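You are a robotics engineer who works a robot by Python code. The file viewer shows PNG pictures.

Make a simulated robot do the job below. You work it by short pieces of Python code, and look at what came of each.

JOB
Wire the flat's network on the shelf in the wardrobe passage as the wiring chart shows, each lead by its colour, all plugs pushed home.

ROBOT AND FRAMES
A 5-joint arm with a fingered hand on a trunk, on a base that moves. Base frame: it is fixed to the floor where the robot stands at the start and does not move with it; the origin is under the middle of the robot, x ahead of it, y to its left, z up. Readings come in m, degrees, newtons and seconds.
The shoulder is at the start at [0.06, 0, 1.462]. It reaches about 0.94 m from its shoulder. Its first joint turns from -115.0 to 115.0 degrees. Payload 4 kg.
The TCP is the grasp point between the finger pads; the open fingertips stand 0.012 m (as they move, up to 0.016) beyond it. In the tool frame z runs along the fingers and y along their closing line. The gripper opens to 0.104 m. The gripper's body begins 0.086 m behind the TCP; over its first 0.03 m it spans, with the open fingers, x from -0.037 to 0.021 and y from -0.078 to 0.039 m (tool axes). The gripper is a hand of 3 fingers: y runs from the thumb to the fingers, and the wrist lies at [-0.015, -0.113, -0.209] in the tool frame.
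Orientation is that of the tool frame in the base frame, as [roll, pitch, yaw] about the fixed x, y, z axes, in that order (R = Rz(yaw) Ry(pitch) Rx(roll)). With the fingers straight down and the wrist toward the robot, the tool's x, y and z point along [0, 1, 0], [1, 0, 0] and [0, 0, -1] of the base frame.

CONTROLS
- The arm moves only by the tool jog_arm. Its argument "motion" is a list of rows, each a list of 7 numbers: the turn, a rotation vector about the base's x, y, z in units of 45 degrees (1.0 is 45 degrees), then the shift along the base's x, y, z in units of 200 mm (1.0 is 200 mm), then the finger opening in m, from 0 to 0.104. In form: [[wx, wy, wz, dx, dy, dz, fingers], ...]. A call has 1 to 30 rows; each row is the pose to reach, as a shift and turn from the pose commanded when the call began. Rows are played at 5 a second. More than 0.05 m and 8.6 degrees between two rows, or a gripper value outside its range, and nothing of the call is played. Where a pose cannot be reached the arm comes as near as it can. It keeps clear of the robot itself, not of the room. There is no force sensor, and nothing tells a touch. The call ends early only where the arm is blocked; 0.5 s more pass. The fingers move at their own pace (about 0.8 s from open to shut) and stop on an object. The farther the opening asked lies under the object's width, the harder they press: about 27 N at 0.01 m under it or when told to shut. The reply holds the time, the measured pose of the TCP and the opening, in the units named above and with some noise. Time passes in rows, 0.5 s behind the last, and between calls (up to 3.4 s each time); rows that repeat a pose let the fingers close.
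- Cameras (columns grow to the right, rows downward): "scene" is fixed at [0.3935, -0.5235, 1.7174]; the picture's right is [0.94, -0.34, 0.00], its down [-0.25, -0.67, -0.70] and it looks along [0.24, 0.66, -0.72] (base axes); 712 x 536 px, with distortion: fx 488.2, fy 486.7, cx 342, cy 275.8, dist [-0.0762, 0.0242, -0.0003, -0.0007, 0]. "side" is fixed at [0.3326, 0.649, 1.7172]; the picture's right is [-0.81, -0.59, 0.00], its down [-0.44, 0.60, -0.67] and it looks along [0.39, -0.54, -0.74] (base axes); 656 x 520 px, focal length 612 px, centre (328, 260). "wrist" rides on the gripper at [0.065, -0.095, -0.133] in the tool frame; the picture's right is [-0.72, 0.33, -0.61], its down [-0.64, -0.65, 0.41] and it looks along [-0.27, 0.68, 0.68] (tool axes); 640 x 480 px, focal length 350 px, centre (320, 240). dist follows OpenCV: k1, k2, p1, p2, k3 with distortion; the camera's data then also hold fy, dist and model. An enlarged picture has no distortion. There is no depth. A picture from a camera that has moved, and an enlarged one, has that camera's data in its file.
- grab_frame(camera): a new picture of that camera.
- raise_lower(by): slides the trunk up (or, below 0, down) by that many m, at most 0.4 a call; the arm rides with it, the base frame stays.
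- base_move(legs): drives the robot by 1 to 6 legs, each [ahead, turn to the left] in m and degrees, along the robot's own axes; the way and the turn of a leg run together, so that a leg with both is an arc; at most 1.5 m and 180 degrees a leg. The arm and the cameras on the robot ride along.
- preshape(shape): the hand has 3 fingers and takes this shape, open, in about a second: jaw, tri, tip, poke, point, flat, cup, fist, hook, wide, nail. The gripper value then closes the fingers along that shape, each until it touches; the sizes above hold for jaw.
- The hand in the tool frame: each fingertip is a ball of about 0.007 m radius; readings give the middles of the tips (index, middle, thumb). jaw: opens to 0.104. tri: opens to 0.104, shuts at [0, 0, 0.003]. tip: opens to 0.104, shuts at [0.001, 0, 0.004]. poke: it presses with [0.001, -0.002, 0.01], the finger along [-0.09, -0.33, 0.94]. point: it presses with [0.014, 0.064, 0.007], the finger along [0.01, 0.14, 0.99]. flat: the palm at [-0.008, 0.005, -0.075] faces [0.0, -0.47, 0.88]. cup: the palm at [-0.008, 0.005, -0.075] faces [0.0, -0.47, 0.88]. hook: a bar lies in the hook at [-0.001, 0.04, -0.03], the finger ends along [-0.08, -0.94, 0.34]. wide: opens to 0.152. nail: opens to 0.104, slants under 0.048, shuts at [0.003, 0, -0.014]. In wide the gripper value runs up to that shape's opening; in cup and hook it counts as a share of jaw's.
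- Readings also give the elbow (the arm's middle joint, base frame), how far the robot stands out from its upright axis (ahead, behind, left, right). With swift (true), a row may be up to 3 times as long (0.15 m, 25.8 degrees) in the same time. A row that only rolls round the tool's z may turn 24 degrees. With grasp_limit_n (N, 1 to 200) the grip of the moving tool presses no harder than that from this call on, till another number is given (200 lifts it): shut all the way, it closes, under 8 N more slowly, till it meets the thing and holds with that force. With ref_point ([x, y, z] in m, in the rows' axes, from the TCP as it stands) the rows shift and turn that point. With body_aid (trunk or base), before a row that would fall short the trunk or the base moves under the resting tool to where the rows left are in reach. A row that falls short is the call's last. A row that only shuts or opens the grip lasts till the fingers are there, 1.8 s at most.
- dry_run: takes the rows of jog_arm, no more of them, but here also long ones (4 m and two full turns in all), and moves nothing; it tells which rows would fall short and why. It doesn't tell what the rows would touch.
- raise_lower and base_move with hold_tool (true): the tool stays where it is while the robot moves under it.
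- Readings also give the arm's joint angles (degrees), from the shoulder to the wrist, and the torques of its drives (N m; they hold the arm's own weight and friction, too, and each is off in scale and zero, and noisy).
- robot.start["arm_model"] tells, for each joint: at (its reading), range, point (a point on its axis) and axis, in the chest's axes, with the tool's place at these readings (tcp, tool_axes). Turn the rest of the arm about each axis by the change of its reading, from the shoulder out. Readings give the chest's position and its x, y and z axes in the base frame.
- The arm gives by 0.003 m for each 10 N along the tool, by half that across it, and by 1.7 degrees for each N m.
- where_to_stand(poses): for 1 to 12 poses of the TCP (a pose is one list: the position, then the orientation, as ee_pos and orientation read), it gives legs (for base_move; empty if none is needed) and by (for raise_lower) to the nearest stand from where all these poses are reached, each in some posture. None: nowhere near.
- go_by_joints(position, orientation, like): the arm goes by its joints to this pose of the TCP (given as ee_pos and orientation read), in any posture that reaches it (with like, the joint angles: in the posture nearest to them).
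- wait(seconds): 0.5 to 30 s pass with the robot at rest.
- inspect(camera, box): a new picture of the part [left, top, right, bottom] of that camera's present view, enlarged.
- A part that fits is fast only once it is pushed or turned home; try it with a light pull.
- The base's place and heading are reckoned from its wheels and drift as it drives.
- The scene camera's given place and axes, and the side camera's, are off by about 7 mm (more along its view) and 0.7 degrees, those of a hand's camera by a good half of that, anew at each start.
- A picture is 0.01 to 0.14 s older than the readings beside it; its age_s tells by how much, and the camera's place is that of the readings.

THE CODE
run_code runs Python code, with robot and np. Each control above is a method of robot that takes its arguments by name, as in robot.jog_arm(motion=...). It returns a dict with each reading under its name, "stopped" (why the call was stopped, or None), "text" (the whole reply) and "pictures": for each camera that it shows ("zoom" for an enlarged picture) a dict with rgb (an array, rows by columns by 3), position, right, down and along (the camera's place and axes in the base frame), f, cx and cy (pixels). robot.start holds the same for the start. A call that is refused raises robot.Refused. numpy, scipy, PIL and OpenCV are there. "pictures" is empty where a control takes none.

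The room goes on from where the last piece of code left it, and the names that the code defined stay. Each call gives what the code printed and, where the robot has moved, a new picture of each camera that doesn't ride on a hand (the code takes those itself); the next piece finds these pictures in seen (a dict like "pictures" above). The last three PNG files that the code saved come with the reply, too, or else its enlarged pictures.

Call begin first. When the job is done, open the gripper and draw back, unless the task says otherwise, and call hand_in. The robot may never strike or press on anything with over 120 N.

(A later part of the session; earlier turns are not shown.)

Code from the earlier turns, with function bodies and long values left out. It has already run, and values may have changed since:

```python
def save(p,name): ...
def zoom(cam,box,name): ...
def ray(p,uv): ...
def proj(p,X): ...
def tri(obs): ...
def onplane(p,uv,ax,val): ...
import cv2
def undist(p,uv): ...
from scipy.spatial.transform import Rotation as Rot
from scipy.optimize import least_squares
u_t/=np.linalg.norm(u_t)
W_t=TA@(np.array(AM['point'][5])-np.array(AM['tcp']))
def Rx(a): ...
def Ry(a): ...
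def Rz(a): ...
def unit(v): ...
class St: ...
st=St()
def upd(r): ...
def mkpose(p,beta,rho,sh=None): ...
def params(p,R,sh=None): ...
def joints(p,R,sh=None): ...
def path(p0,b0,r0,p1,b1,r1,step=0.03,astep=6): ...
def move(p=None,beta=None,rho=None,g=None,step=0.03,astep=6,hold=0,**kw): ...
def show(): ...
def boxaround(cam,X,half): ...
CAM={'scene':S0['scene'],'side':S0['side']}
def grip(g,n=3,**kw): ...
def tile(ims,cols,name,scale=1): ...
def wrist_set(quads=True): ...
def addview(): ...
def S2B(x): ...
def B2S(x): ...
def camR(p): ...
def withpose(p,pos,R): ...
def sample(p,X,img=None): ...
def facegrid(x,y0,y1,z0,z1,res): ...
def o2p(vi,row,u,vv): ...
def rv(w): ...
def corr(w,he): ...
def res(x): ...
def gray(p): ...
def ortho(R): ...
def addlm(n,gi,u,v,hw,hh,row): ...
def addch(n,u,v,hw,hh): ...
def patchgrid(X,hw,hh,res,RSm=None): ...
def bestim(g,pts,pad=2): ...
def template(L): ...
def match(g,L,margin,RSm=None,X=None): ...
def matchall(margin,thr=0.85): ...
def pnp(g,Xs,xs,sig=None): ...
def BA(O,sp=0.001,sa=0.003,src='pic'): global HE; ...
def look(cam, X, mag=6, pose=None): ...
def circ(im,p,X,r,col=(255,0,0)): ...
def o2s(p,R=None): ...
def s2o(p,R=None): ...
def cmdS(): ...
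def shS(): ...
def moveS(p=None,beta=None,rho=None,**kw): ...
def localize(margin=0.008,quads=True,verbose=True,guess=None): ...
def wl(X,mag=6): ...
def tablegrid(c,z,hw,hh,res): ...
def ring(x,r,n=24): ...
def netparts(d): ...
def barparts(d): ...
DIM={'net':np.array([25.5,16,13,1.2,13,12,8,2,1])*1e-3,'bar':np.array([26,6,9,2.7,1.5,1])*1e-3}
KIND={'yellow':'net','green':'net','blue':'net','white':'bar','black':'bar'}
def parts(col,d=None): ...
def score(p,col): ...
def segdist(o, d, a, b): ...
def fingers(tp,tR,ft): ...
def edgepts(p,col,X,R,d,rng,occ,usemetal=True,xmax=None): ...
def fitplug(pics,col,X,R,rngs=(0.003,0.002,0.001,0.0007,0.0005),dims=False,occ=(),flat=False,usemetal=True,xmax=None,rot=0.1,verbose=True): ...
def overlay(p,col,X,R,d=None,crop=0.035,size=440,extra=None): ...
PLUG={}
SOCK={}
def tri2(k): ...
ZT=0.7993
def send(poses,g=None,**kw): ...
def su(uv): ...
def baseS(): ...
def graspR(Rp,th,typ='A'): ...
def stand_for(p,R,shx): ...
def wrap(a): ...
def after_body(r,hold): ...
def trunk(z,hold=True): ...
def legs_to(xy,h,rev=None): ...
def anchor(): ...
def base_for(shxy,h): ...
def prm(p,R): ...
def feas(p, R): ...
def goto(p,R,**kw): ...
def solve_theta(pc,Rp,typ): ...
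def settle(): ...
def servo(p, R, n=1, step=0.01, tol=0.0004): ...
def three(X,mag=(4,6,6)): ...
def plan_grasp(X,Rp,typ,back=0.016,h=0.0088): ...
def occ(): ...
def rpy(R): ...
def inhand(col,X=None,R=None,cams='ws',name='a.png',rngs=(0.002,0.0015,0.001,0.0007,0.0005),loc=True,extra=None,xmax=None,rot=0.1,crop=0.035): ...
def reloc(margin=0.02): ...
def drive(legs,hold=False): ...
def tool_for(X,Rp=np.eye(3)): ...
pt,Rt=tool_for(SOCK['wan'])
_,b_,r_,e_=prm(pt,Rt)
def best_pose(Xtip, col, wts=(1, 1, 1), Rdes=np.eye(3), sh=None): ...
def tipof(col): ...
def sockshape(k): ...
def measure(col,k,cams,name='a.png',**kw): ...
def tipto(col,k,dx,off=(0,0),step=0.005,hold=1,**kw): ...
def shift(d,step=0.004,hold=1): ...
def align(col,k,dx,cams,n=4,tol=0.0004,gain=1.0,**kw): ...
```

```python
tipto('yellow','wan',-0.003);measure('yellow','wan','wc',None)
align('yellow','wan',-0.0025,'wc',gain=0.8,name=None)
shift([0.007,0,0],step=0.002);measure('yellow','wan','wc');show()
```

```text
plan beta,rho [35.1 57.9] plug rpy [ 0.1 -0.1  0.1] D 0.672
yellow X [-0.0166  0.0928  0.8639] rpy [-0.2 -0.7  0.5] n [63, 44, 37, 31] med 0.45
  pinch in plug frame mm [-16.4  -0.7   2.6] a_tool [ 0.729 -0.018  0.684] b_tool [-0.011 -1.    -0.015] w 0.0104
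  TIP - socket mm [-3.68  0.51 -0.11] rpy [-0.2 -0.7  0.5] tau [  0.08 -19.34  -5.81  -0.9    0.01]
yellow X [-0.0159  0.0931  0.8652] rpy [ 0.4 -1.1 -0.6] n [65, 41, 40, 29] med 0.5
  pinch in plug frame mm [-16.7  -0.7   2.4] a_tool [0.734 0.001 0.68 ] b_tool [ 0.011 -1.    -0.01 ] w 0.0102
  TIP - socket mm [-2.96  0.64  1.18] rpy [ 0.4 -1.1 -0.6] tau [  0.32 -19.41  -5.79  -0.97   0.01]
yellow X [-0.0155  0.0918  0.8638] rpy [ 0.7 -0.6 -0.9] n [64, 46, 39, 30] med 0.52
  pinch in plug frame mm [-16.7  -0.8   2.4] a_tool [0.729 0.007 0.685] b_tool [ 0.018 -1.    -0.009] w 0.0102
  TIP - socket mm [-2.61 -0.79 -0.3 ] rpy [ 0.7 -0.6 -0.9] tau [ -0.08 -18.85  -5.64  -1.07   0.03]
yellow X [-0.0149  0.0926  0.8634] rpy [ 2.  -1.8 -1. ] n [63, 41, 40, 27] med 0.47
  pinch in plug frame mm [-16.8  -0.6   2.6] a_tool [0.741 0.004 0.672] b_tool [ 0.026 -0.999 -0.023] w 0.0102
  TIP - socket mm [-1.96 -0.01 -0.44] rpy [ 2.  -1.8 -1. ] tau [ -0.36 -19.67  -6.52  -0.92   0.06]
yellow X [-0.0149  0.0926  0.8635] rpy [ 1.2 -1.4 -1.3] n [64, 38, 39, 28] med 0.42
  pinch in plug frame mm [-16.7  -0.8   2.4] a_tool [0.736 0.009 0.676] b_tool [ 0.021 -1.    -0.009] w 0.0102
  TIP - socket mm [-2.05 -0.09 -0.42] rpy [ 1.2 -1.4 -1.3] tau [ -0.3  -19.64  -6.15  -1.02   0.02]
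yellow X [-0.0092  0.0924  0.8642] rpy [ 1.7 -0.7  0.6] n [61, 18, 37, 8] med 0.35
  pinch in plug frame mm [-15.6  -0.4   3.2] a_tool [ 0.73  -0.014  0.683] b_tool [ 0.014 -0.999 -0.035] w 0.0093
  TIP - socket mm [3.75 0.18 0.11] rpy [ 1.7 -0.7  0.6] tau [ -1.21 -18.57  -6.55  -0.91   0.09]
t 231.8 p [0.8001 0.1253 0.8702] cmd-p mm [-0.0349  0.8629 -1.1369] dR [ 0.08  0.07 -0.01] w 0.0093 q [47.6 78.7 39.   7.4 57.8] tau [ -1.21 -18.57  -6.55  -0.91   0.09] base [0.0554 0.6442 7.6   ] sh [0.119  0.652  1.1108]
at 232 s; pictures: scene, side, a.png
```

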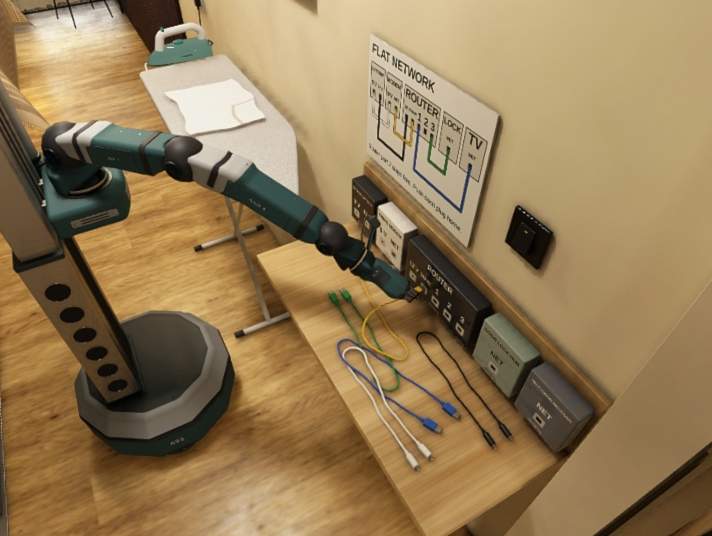

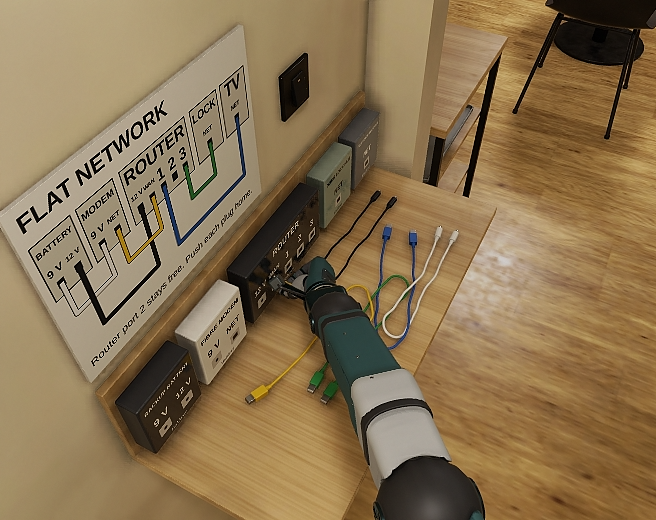

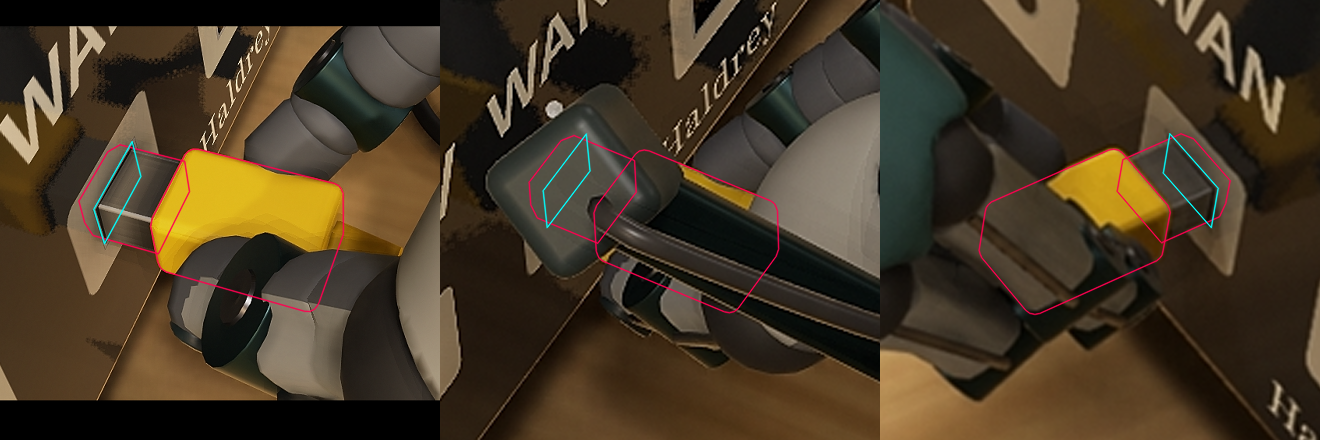

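```python
def force():
    T=[]
    for i in range(3):settle();T.append(st.tau[0])
    p=cmdS()[0];return -np.mean(T)/(shS()[1]-p[1])
for i in range(3):
    shift([0.004,0,-0.0002],step=0.002);measure('yellow','wan','wc');print('   F~',round(force(),1),st.r['fingertips'][0],st.r['fingertips'][2])
```

```text
yellow X [-0.0078  0.0924  0.8641] rpy [ 1.7 -0.  -0.4] n [54, 15, 36, 10] med 0.53
  pinch in plug frame mm [-15.2  -0.4   3. ] a_tool [0.722 0.005 0.692] b_tool [ 0.026 -0.999 -0.021] w 0.0102
  TIP - socket mm [ 5.08 -0.1  -0.13] rpy [ 1.7 -0.  -0.4] tau [ -2.77 -19.44  -6.11  -1.4    0.08]
   F~ 4.9 [0.0008, 0.0113, 0.0037] [0.002, -0.013, 0.0019]
yellow X [-0.0053  0.0922  0.8642] rpy [ 0.6 -0.6  1.2] n [56, 10, 32, 4] med 0.36
  pinch in plug frame mm [-14.5  -0.5   2.7] a_tool [ 0.727 -0.021  0.686] b_tool [-0.006 -1.    -0.025] w 0.0096
  TIP - socket mm [7.6  0.08 0.07] rpy [ 0.6 -0.6  1.2] tau [ -5.86 -18.83  -7.58  -1.63   0.17]
   F~ 9.5 [0.0008, 0.0113, 0.0037] [0.0002, -0.0129, 0.0023]
yellow X [-0.0005  0.0922  0.8642] rpy [ 1.1 -0.8  1.8] n [55, 0, 32, 0] med 0.26
  pinch in plug frame mm [-14.6  -0.4   2.9] a_tool [ 0.731 -0.027  0.682] b_tool [-0.004 -0.999 -0.036] w 0.0096
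  TIP - socket mm [12.39  0.22  0.16] rpy [ 1.1 -0.8  1.8] tau [ -4.9  -19.5   -6.83  -1.76   0.12]
   F~ 7.8 [0.0008, 0.0113, 0.0037] [0.0009, -0.0131, 0.0022]
at 240 s; pictures: scene, side, a.png
```

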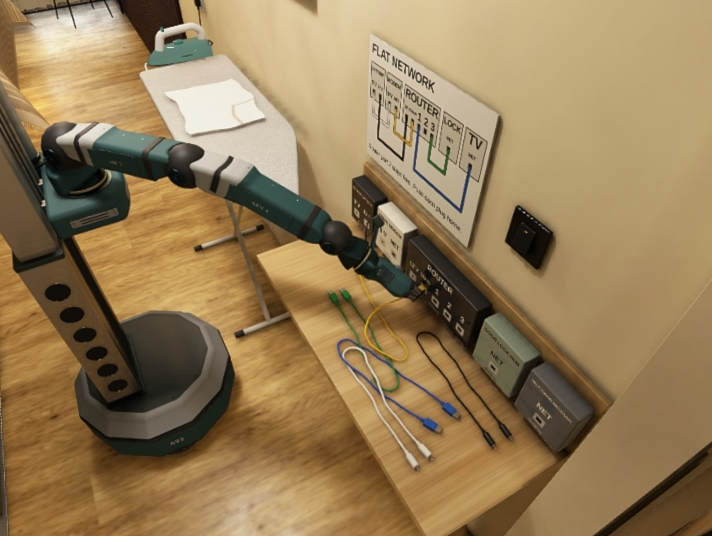

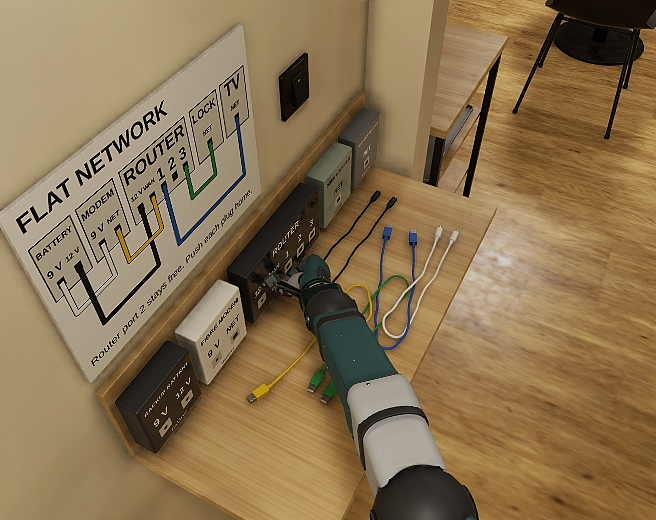

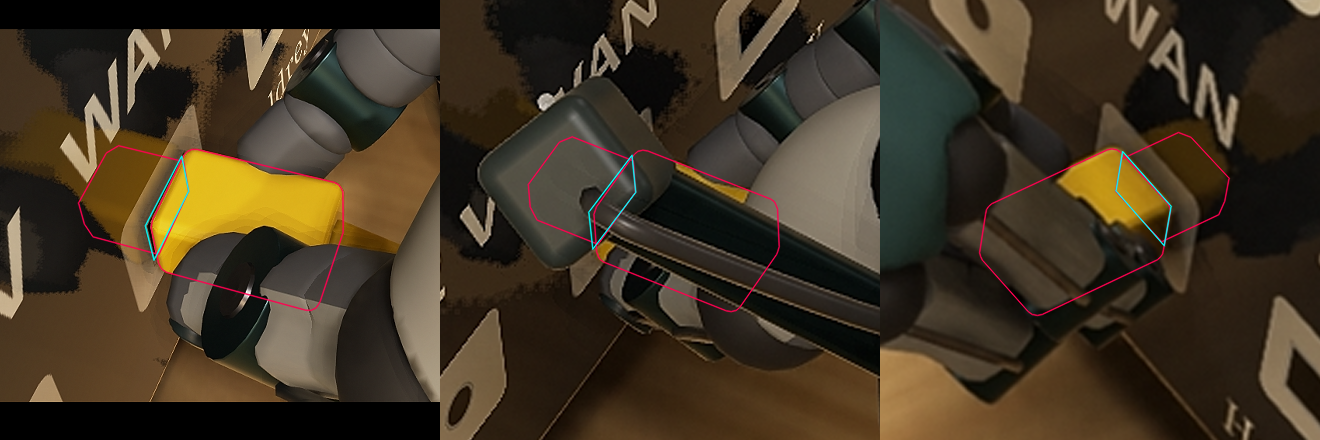

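```python
for d in [0.002,0.002,-0.006,-0.003]:
    shift([d,0,0],step=0.002);measure('yellow','wan','wc');print('   F~',round(force(),1))
```

```text
yellow X [-0.0002  0.0923  0.8643] rpy [ 2.5 -0.1  0.8] n [56, 0, 31, 0] med 0.28
  pinch in plug frame mm [-14.5  -0.6   2.5] a_tool [ 0.723 -0.009  0.69 ] b_tool [ 0.025 -0.999 -0.039] w 0.01
  TIP - socket mm [12.68  0.08  0.08] rpy [ 2.5 -0.1  0.8] tau [ -6.13 -19.78  -7.2   -2.01   0.18]
   F~ 9.8
yellow X [-0.0002  0.0922  0.8641] rpy [ 1.6 -0.5  1.2] n [56, 0, 28, 0] med 0.18
  pinch in plug frame mm [-13.4  -0.8   3. ] a_tool [ 0.728 -0.016  0.685] b_tool [ 0.008 -0.999 -0.032] w 0.01
  TIP - socket mm [12.7   0.1   0.03] rpy [ 1.6 -0.5  1.2] tau [ -8.29 -19.62  -8.01  -2.7    0.24]
   F~ 12.6
localize failed 0
yellow X [-0.0051  0.0922  0.8644] rpy [-0.1 -0.4  2. ] n [58, 2, 10, 1] med 0.19
  pinch in plug frame mm [-14.5  -0.6   2.6] a_tool [ 0.725 -0.031  0.688] b_tool [-0.023 -1.    -0.02 ] w 0.01
  TIP - socket mm [7.77 0.29 0.26] rpy [-0.1 -0.4  2. ] tau [ -1.93 -18.35  -6.24  -1.1   -0.05]
   F~ 2.4
localize failed 0
yellow X [-0.0069  0.0919  0.8649] rpy [ 0.2 -1.2  1.2] n [57, 2, 9, 2] med 0.18
  pinch in plug frame mm [-15.7  -0.5   2.3] a_tool [ 0.735 -0.018  0.677] b_tool [-0.01  -1.    -0.016] w 0.01
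  TIP - socket mm [ 5.96 -0.2   0.99] rpy [ 0.2 -1.2  1.2] tau [  1.44 -16.97  -4.74   0.22  -0.15]
   F~ -3.0
at 249 s; pictures: scene, side, a.png
```

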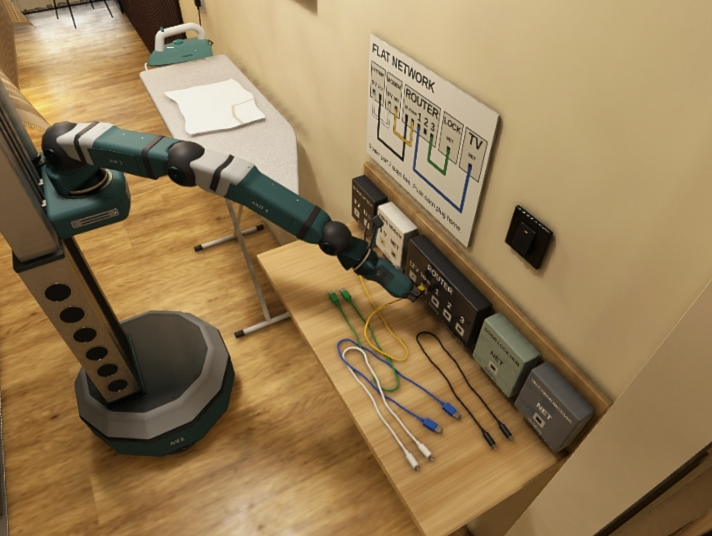

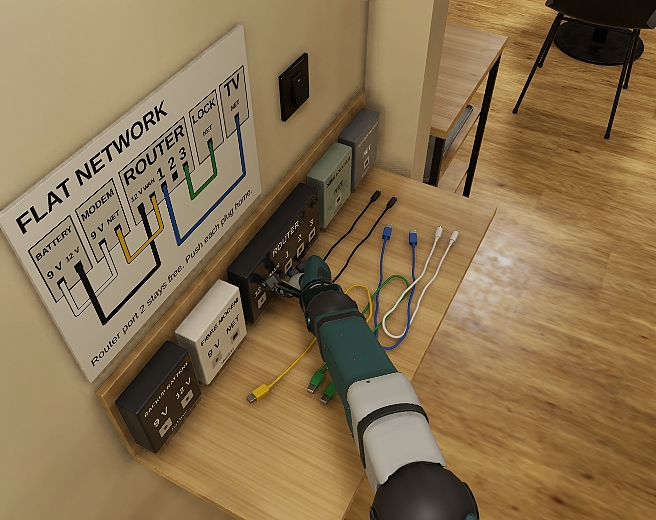

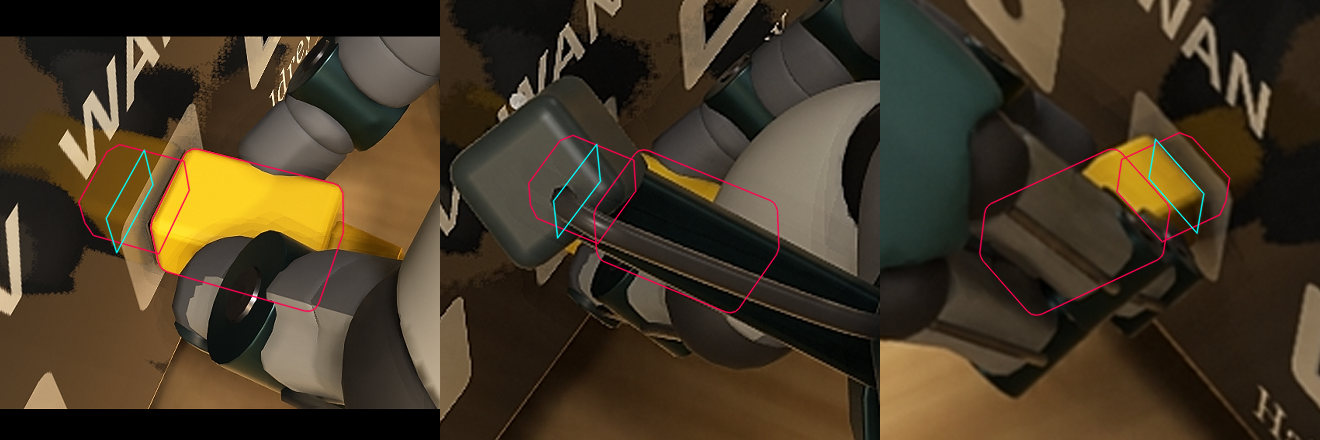

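```python
_loc=localize
def localize(margin=0.008,quads=True,verbose=True,guess=None):
    g=_loc(margin,quads,verbose,guess)
    if g is None:g=_loc(0.012,quads,verbose,guess)
    return g
shift([0.005,0,0],step=0.002);measure('yellow','wan','wc',None);print('F~',round(force(),1))
shift([-0.002,0,0],step=0.002);print('F~',round(force(),1))
grip(0.025,4);show()
shift([-0.012,0,0.022],step=0.006);shift([-0.04,0,0.05],step=0.015);reloc(0.012)
def checkplug(col,k,cams='wsc',name='a.png'):
    c=SOCK[k]-[0.01,0,0];pics={'w':wl(c,4),'s':look('side',c),'c':look('scene',c)}
    X,R,_=fitplug([pics[x] for x in cams],col,SOCK[k].copy(),np.eye(3),occ=occ(),rngs=(0.002,0.001,0.0007,0.0005),usemetal=False)
    print(k,'shoulder - socket mm',((X-SOCK[k])*1000).round(2))
    tile([overlay(p,col,X,R,extra=sockshape(k)) for p in pics.values()],3,name)
checkplug('yellow','wan','wc');save(look('scene',np.array([-0.12,0.12,0.83]),3),'c.png')
```

```text
localize failed 1
yellow X [-0.0005  0.0921  0.8641] rpy [-0.4 -1.1  2. ] n [53, 0, 31, 0] med 0.17
  pinch in plug frame mm [-14.4  -0.5   2.7] a_tool [ 0.732 -0.034  0.681] b_tool [-0.029 -0.999 -0.019] w 0.01
  TIP - socket mm [12.42  0.23  0.1 ] rpy [-0.4 -1.1  2. ] tau [ -5.97 -19.85  -6.17  -1.26   0.1 ]
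F~ 8.0
F~ 3.8
t 255.3 p [0.8114 0.1264 0.8686] cmd-p mm [-1.4209  1.0714 -0.1369] dR [ 0.04  0.12 -0.03] w 0.0255 q [47.1 81.6 33.2 10.2 57.9] tau [ -0.01 -19.77  -6.09  -0.99  -0.02] base [0.0554 0.6442 7.5   ] sh [0.1174 0.6515 1.1108]
coarse 7 0 shift mm [ 2.3  0.4 -0.6] yaw 0.16
loc n=13 med=0.03px tcp [-0.0682  0.0916  0.9396] true-cmd mm [ 0.37  0.09 -0.48] deg [-0.26  0.06 -0.14]
anchored: base [-0.6946  0.7017 -0.0442] sh [-0.6346  0.7017  1.1099]
yellow X [-0.0005  0.0925  0.8642] rpy [-1.2 -1.2  1.1] n [120, 107] med 0.34
wan shoulder - socket mm [-0.52  0.09 -0.06]
at 258 s; pictures: scene, side, a.png, c.png
```

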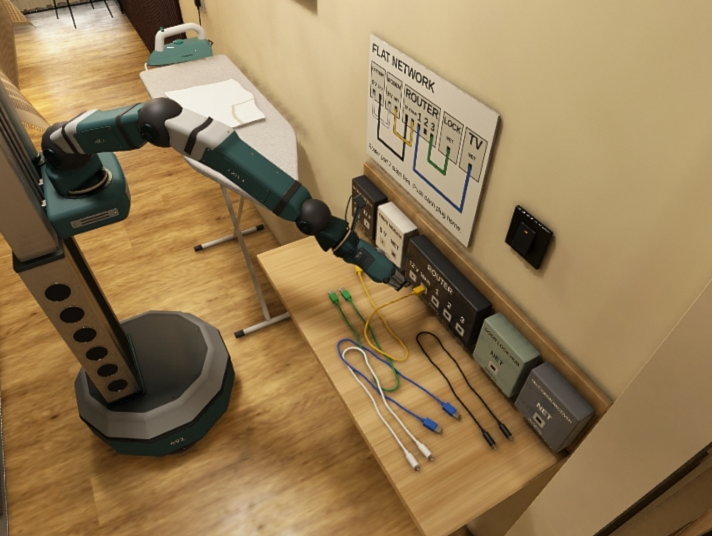

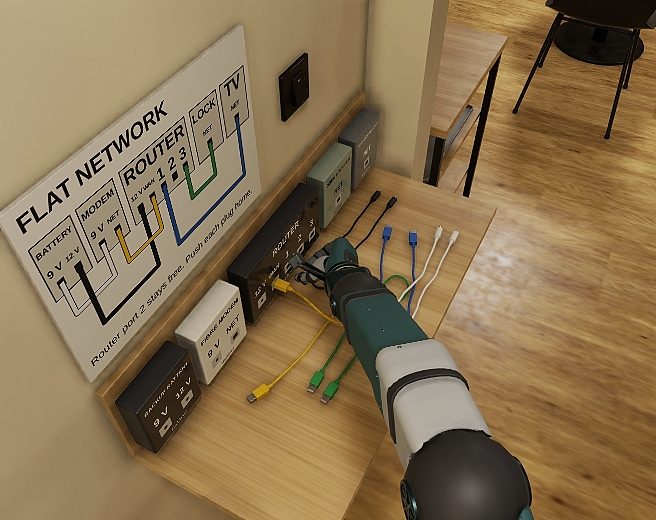

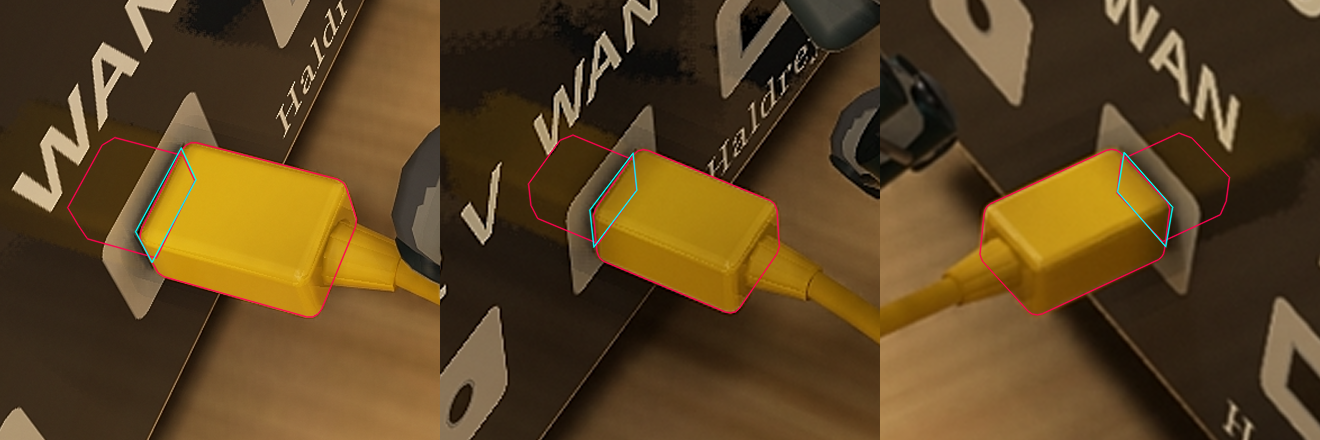

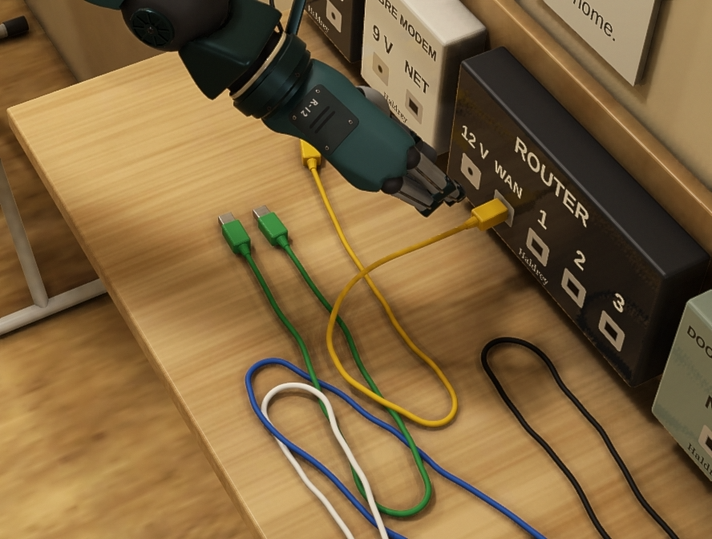

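```python
moveS([-0.14,0.2,0.98],step=0.02);moveS([-0.2,0.3,0.98],70,10);moveS([-0.2,0.3,0.98],90,-20);settle();reloc(0.01)
def findplug(col,Xc,yaw,cams='wsc',name='a.png',rngs=(0.005,0.003,0.002,0.001,0.0007,0.0005)):
    R=Rz(yaw);X=np.array(Xc)+R[:,0]*0.013
    pics={'s':look('side',Xc),'c':look('scene',Xc)}
    if 'w' in cams:pics['w']=wl(Xc,4)
    X,R,_=fitplug([pics[x] for x in cams],col,X,R,occ=occ(),rngs=rngs,rot=0.2)
    if name:tile([overlay(p,col,X,R) for p in pics.values()],3,name)
    return X,R
def atpix(cam,uv,z=ZT+0.008):
    c=CAM[cam];return onplane(c,undist(c,np.array(uv,float)+0.5),2,z)
a_,b_=atpix('side',(258,394)),atpix('side',(250,400));print(a_,b_)
PLUG['y1']=findplug('yellow',a_,np.degrees(np.arctan2(*(b_-a_)[[1,0]])),'wc')
```

```text
coarse 6 0 shift mm [ 1.6  1.5 -0.3] yaw -0.09
loc n=10 med=0.03px tcp [-0.1986  0.3015  0.979 ] true-cmd mm [-0.26  0.03 -0.68] deg [-0.   -0.18 -0.01]
anchored: base [-0.6926  0.7041 -0.1455] sh [-0.6325  0.7039  1.109 ]
[-0.073   0.276   0.8073] [-0.0672  0.2917  0.8073]
yellow X [-0.0661  0.285   0.8026] rpy [-1.2  6.5 64. ] n [59, 28, 53, 24] med 0.41
at 265 s; pictures: scene, side, a.png
```

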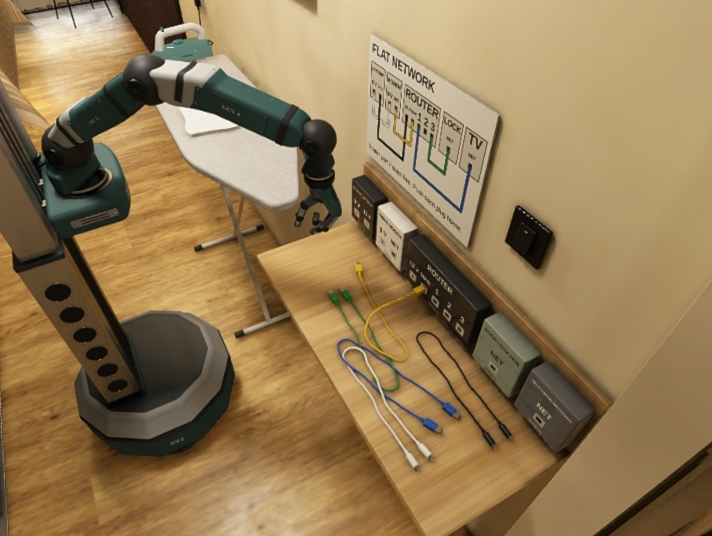

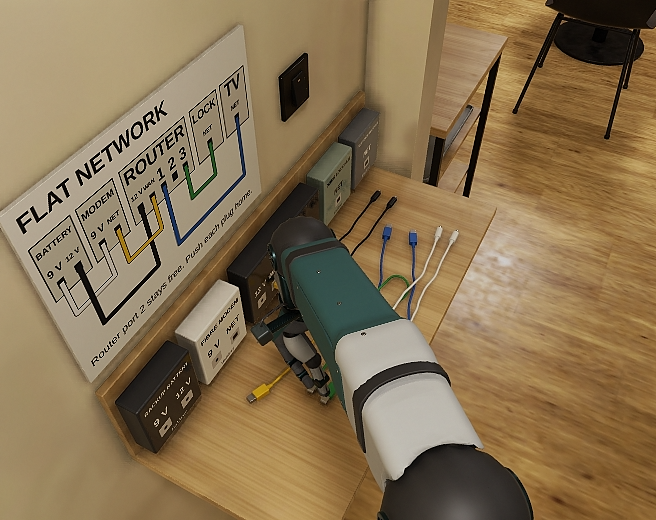

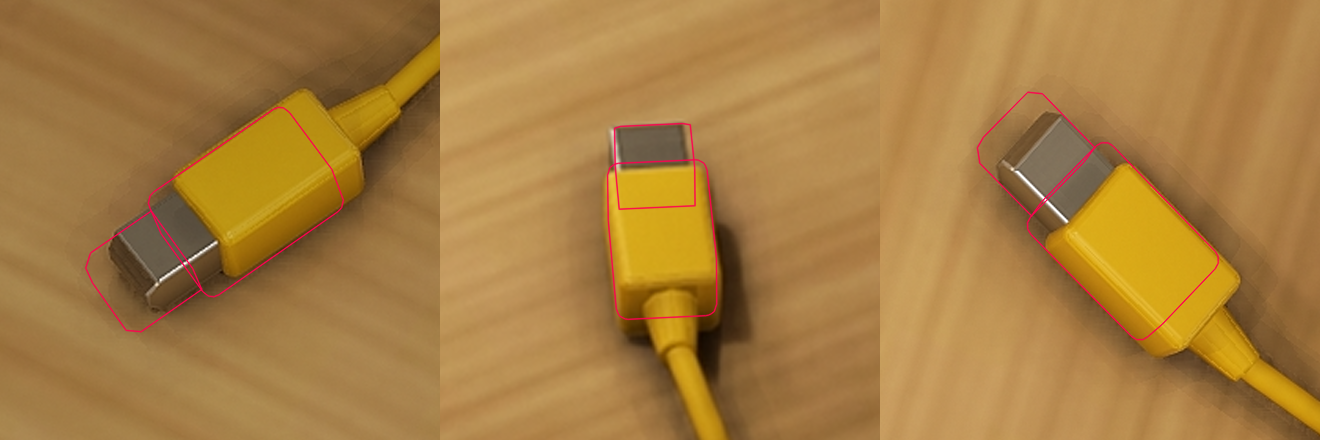

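```python
from scipy.optimize import minimize
def cmask(p,col):
    k='m_'+col
    if k not in p:
        I=cv2.GaussianBlur(p['rgb'].astype(np.float32),(0,0),0.8);r,g,b=I[...,0],I[...,1],I[...,2]
        m={'yellow':(b<0.27*r)&(g>0.6*r)&(r>70),'green':g>1.15*np.maximum(r,b),'blue':b>1.3*r,'white':(b>0.66*r)&(r>110)&(r>b),'black':(r<62)&(g<58)&(b>0.55*r)}[col]
        p[k]=m.astype(np.float32)*2-1
    return p[k]
def maskscore(pics,col,X,R):
    P=parts(col)[0][::2]@R.T+X;tot=0
    for p in pics:
        u=proj(p,P)-0.5;h=cv2.convexHull(u.astype(np.float32)).reshape(-1,2);m=cmask(p,col);M=np.zeros(m.shape,np.uint8)
        cv2.fillConvexPoly(M,(h*8).round().astype(np.int32),1,8,3);tot+=m[M>0].sum()/max(cv2.contourArea(h),1)
    return tot/len(pics)
def coarse(pics,col,X,R,flat=True):
    def ps(x):
        if flat:return X+[x[0]*1e-3,x[1]*1e-3,0],Rz(x[2]*3)@R
        return X+x[:3]*1e-3,R@rv(np.radians(x[3:]*3))
    n=3 if flat else 6;x=np.zeros(n)
    for sz in [6,2]:
        s=minimize(lambda x:-maskscore(pics,col,*ps(x)),x,method='Nelder-Mead',options=dict(initial_simplex=np.vstack([x,x+np.eye(n)*sz]),xatol=0.1,fatol=1e-3,maxfev=400));x=s.x
    print('  coarse score',round(-s.fun,2),x.round(1));return ps(x)
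def findplug(col,Xc,yaw,cams='wsc',name='a.png',rngs=(0.0015,0.001,0.0007,0.0005)):
    R=Rz(yaw);X=np.array(Xc)+R[:,0]*0.013;X[2]=ZT+0.0065
    pics={'s':look('side',Xc),'c':look('scene',Xc)}
    if 'w' in cams:pics['w']=wl(Xc,4)
    L=[pics[x] for x in cams];X,R=coarse(L,col,X,R)
    X,R,_=fitplug(L,col,X,R,occ=occ(),rngs=rngs,rot=0.2)
    if name:tile([overlay(p,col,X,R) for p in pics.values()],3,name)
    return X,R
PLUG['y1']=findplug('yellow',a_,64,'wsc')
X,Rp=PLUG['y1']
for th in [48,52,55]:print(th,stand_for(X-Rp[:,0]*0.016,graspR(Rp,th),-0.64))
```

```text
coarse score 0.98 [-1.5 -6.8  0.9]
yellow X [-0.0686  0.2818  0.8055] rpy [-2.3  1.4 66. ] n [84, 48, 86, 29, 101, 28] med 0.55
48 (array([-0.64  ,  0.0324]), np.float64(19.013487229211652), np.float64(0.4131852769698114), array([-0.2494,  0.167 ,  0.9342]))
52 (array([-0.64  ,  0.0111]), np.float64(20.85526923853109), np.float64(0.4146319112184694), array([-0.2525,  0.1587,  0.9226]))
55 (array([-0.64  , -0.0034]), np.float64(22.085427316096272), np.float64(0.4158312163686848), array([-0.2547,  0.153 ,  0.9135]))
at 265 s; pictures: a.png
```

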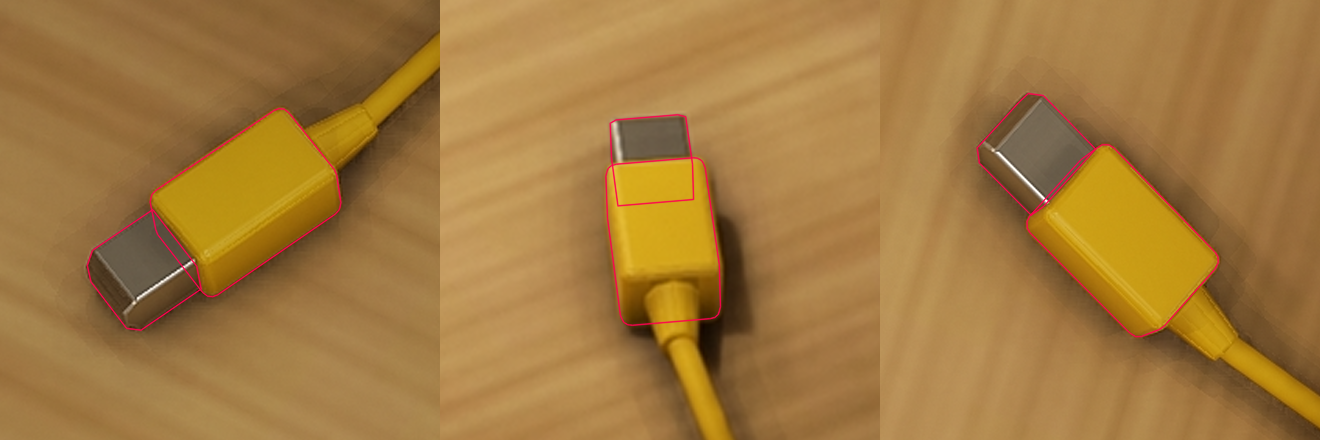

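```python
def azS(p):
    v=np.array(p)-shS();return np.degrees(np.arctan2(v[1],v[0]))
def upright(p,extra=28,**kw):moveS(p,90,extra+azS(p),**kw)
def travel(xy,h,z=1.02):
    # empty hand: turn with the tool held, drive with the arm riding along
    b=baseS();upright([b[0]+0.5,b[1]-0.05,z])
    L=legs_to(xy,None)
    drive([L[0]],True);drive([L[1]],False);drive([[0,wrap(h-baseS()[2])]],True)
trunk(1.2)
travel(base_for([-0.645,0.018],-45),-45)
upright([-0.17,0.2,0.98]);settle();reloc()
```

```text
base [ -0.6911   0.7042 -86.7032] sh [-0.6877  0.6443  1.1989]
base [ -0.6805   0.0784 -89.2829] sh [-0.6797  0.0184  1.1997]
base [ -0.6806   0.0782 -46.9136] sh [-0.6396  0.0344  1.1997]
coarse 9 0 shift mm [-1.7 -6.6 -1.4] yaw -0.15
loc n=13 med=0.05px tcp [-0.1713  0.1933  0.9792] true-cmd mm [ 0.38 -0.11  0.62] deg [ 0.05  0.22 -0.02]
anchored: base [ -0.6822   0.0731 -46.1892] sh [-0.6406  0.0298  1.1989]
at 296 s; pictures: scene, side, 555_zoom.png, 556_zoom.png, 557_zoom.png
```

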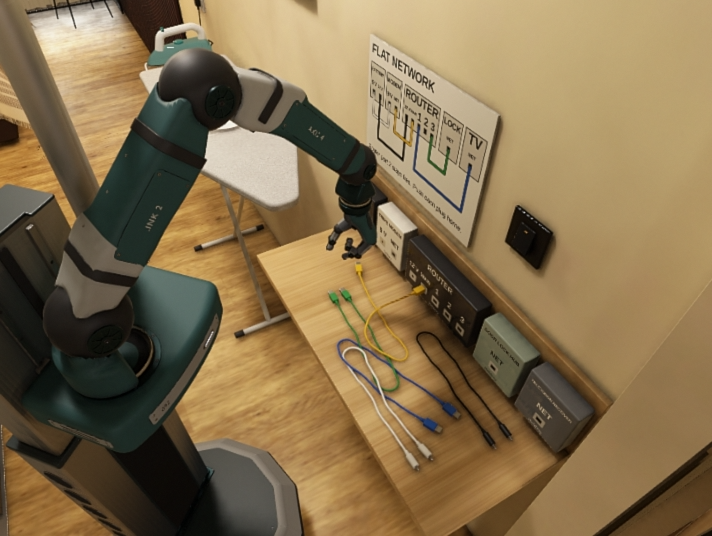

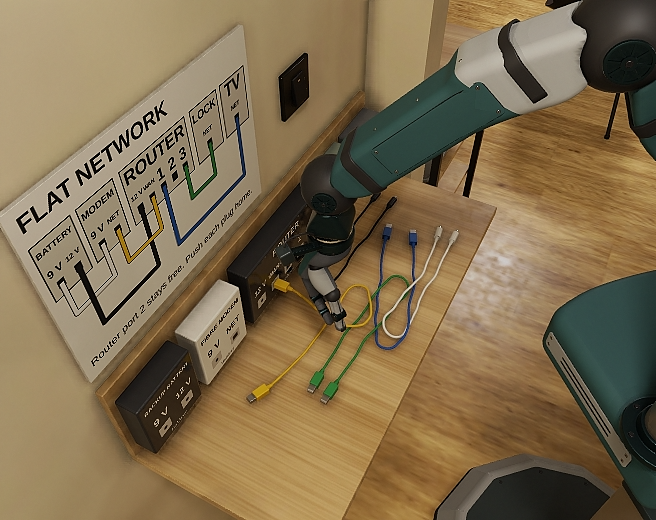

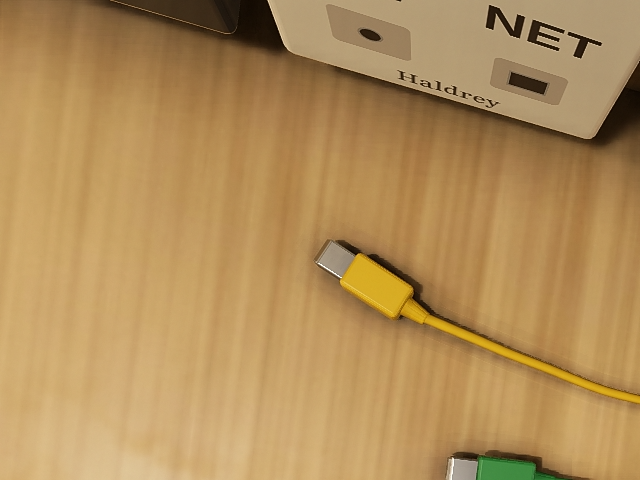

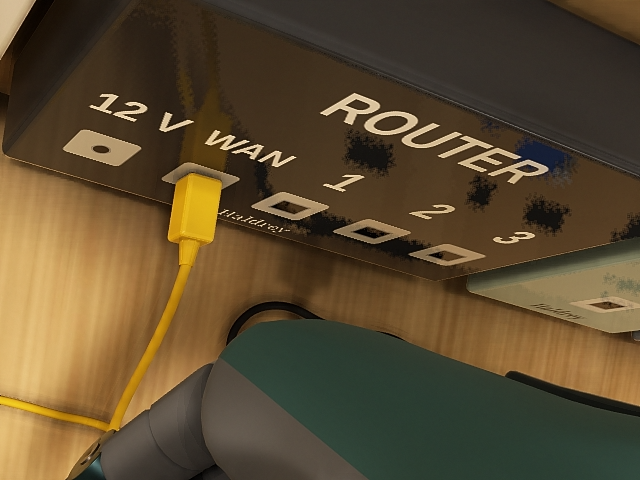

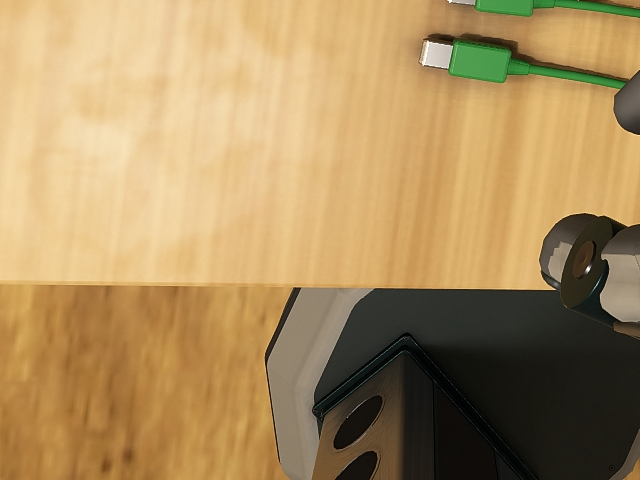

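```python
def center(X,R):return X-R[:,0]*0.013
def yawof(R):return np.degrees(np.arctan2(R[1,0],R[0,0]))
PLUG['y1']=findplug('yellow',center(*PLUG['y1']),yawof(PLUG['y1'][1]),'wsc',None)
def trim_stand(p,R,hold=True,lim=0.08):
    # drive along the heading till the shoulder lies on the line of the roll axis
    w=p+R@W_t;u=unit((R@u_t)[:2]);n=np.array([-u[1],u[0]]);h=np.radians(baseS()[2]);d=((w-shS())[:2]@n)/(np.array([np.cos(h),np.sin(h)])@n)
    print('trim',round(d,4));assert abs(d)<lim
    if abs(d)>0.004:drive([[d,0]],hold);reloc()
def flatgrasp(X,Rp,th,typ,back=0.016):
    Rp=Rz(yawof(Rp));return X-Rp[:,0]*back,graspR(Rp,th,typ)
trim_stand(*flatgrasp(*PLUG['y1'],51.5,'A'))
def descend(pg,Rg,g=0.025,name='a.png'):
    grip(g,3)
    goto(pg+[0,0,0.10],Rg);servo(pg+[0,0,0.03],Rg,0,step=0.02);servo(pg+[0,0,0.005],Rg,0,step=0.006)
    tile(three(pg),3,name,0.65)
pg,Rg=plan_grasp(*PLUG['y1'],'A',h=0.0085)
descend(pg,Rg)
```

```text
coarse score 0.97 [-0.1 -0.6  0.1]
yellow X [-0.0687  0.2818  0.8057] rpy [-1.   1.2 66.3] n [126, 54, 88, 30, 100, 26] med 0.39
trim 0.0368
base [ -0.6572   0.0483 -46.1319] sh [-0.6156  0.0051  1.1969]
coarse 8 0 shift mm [ 0.1 -0.3  1.8] yaw 0.12
loc n=13 med=0.04px tcp [-0.172   0.1951  0.9797] true-cmd mm [-0.16 -0.2   0.22] deg [ 0.09 -0.01  0.04]
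anchored: base [ -0.6569   0.0465 -45.9755] sh [-0.6152  0.0033  1.199 ]
theta 51.5 joints [ 30.98 -13.23  92.86 -49.82  64.41   0.48]
servo err mm [-1.99 -0.65  0.46] deg [-0.39 -0.03 -0.19]
servo err mm [1.5  1.37 0.32] deg [-0.19 -0.12 -0.2 ]
at 303 s; pictures: scene, side, a.png
```

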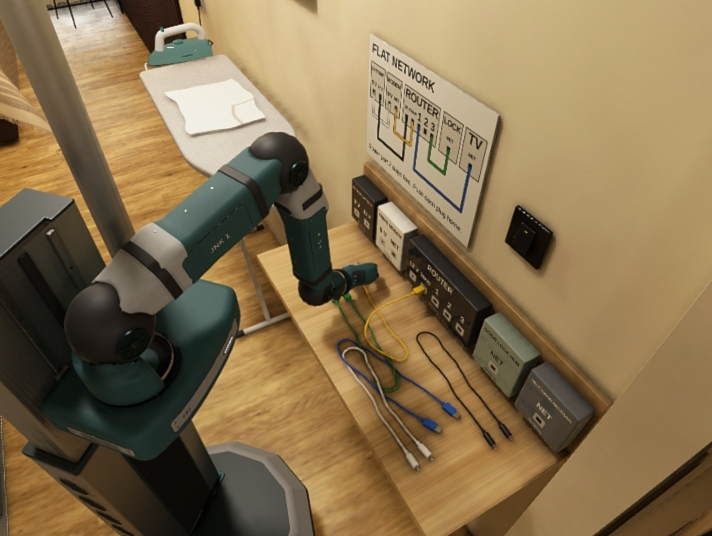

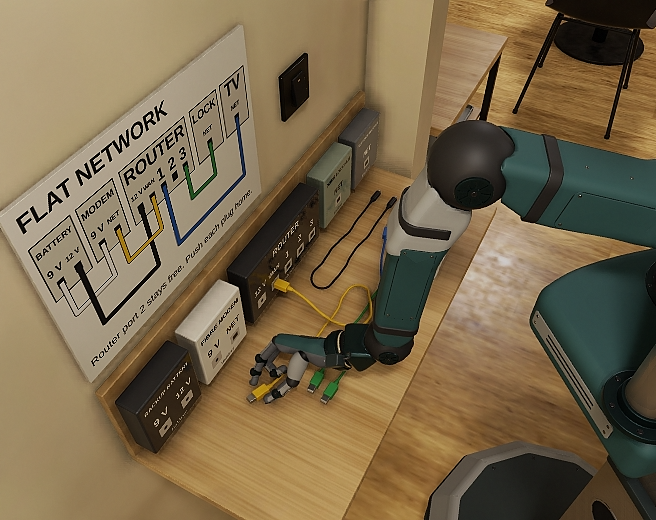

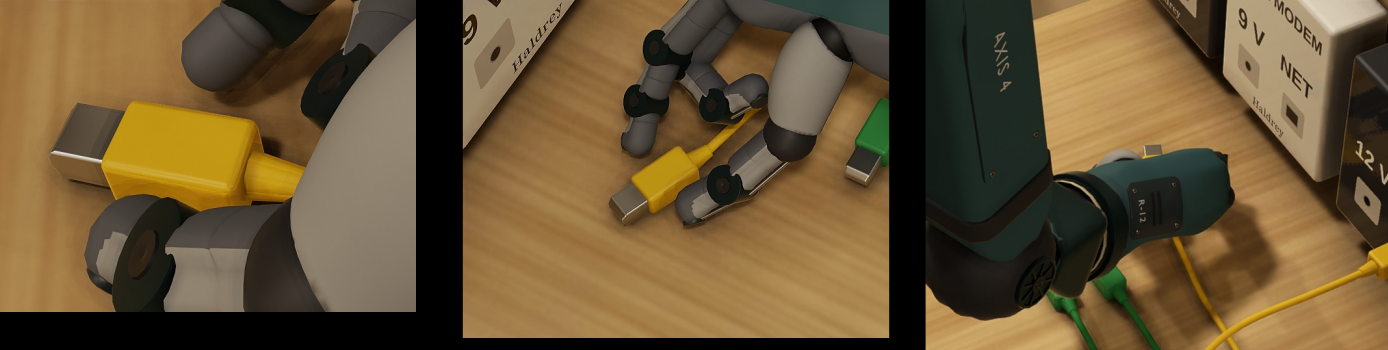

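```python
def close_lift(col,key,pg,Rg,cams='ws',lift=0.03):
    servo(pg,Rg,1,step=0.004,tol=0.0011)
    grip(0.0,4,grasp_limit_n=5);grip(0.0,3,grasp_limit_n=200)
    inhand(col,*PLUG[key],cams=cams,name=None)
    moveS(cmdS()[0]+[0,0,lift],step=0.008,hold=1);inhand(col,cams=cams,name='a.png');print(st.r['fingertips'])
close_lift('yellow','y1',pg,Rg)
moveS([-0.10,0.25,0.88],step=0.015);moveS([-0.14,0.2,0.91],90,75,step=0.015,astep=5);settle();show()
inhand('yellow',cams='wc',name='a.png');print(joints(st.cmd_p,st.cmd_R),prm(*cmdS())[0]-8)
print(stand_for(*tool_for(SOCK['modN']),-0.62))
```

```text
servo err mm [-0.38 -0.99  0.84] deg [-0.17 -0.28 -0.33]
yellow X [-0.0703  0.2829  0.806 ] rpy [-0.2 -0.1 69. ] n [58, 34, 40, 34] med 0.44
  pinch in plug frame mm [-17.3  -1.    2.8] a_tool [ 0.624 -0.052  0.779] b_tool [-0.03  -0.999 -0.043] w 0.0048
yellow X [-0.068   0.2814  0.8336] rpy [-1.7  2.2 67.3] n [60, 44, 43, 47] med 0.6
  pinch in plug frame mm [-17.3  -1.2   2.8] a_tool [ 0.595 -0.026  0.803] b_tool [-0.036 -0.999 -0.005] w 0.0056
[[0.0003, 0.011, 0.0051], [-0.0082, -0.0017, -0.0596], [0.0003, -0.014, 0.0035]]
t 312.3 p [0.692  0.2363 0.9091] cmd-p mm [-1.586   1.016  -0.1495] dR [ 0.   -0.   -0.21] w 0.006 q [-64.2  45.9  98.   36.   74.8] tau [ -0.08 -14.69  -4.23   0.1    0.  ] base [  0.2018   0.0041 -37.5   ] sh [ 0.2495 -0.029   1.1995]
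yellow X [-0.1376  0.2156  0.8952] rpy [53.2 35.2 69.5] n [58, 40, 50, 0] med 0.4
  pinch in plug frame mm [-17.5  -0.4   3.1] a_tool [ 0.657 -0.038  0.753] b_tool [ 0.02  -0.997 -0.068] w 0.006
[ 26.9048 -37.8877  85.8361  42.0516  75.0099   0.5112] 18.90477940667583
(array([-0.62  ,  0.8467]), np.float64(-48.56464503602017), np.float64(0.660674970399412), array([-0.1828,  0.3514,  0.9881]))
at 312 s; pictures: scene, side, a.png
```

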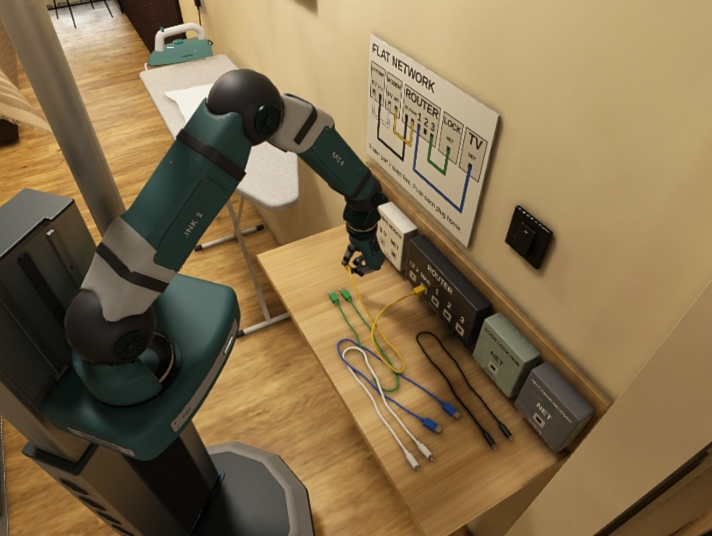

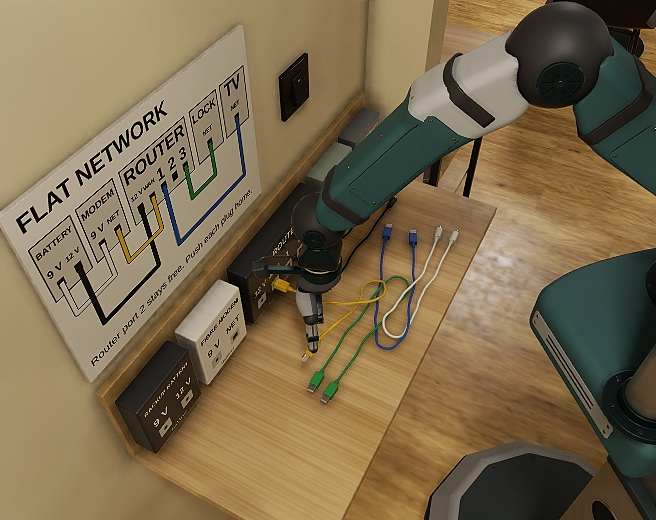

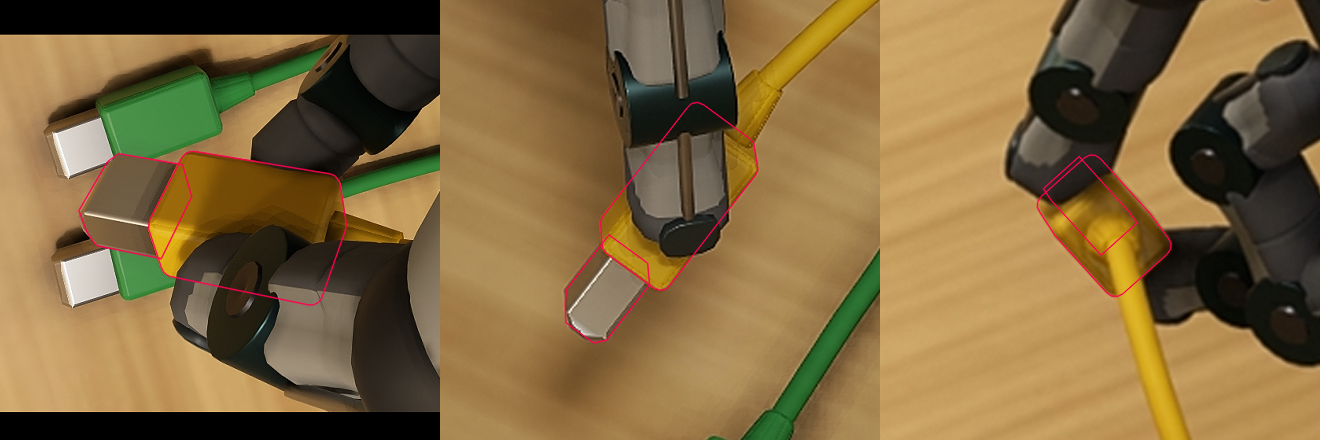

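```python
def footdist():b=baseS();return np.hypot(b[0]+0.347,b[1]-0.845)
L=legs_to([-0.69,0.45],None,rev=True);print(L)
drive(L,True);reloc()
moveS([-0.18,0.31,0.91],step=0.015);reloc()
L=legs_to([-0.712,0.80],None,rev=True);print(L)
drive(L,True);reloc();print('foot',footdist());assert footdist()>0.345
drive([[0,-baseS()[2]]],True);reloc();show()
inhand('yellow',cams='wc',name='a.png',loc=False);
```

```text
[[0, np.float64(-39.420980571417175)], [np.float64(-0.4055463493031927), 0]]
base [ -0.6923   0.4372 -84.74  ] sh [-0.6868  0.3774  1.2004]
Traceback (most recent call last):
  File "code46", line 3, in <module>
    drive(L,True);reloc()
                  ~~~~~^^
  File "code30", line 9, in reloc
    if n<3:raise Exception('no localisation')
           ^^^^^^^^^^^^^^^^^^^^^^^^^^^^^^^^^^
Exception: no localisation
at 327 s; pictures: scene, side
```

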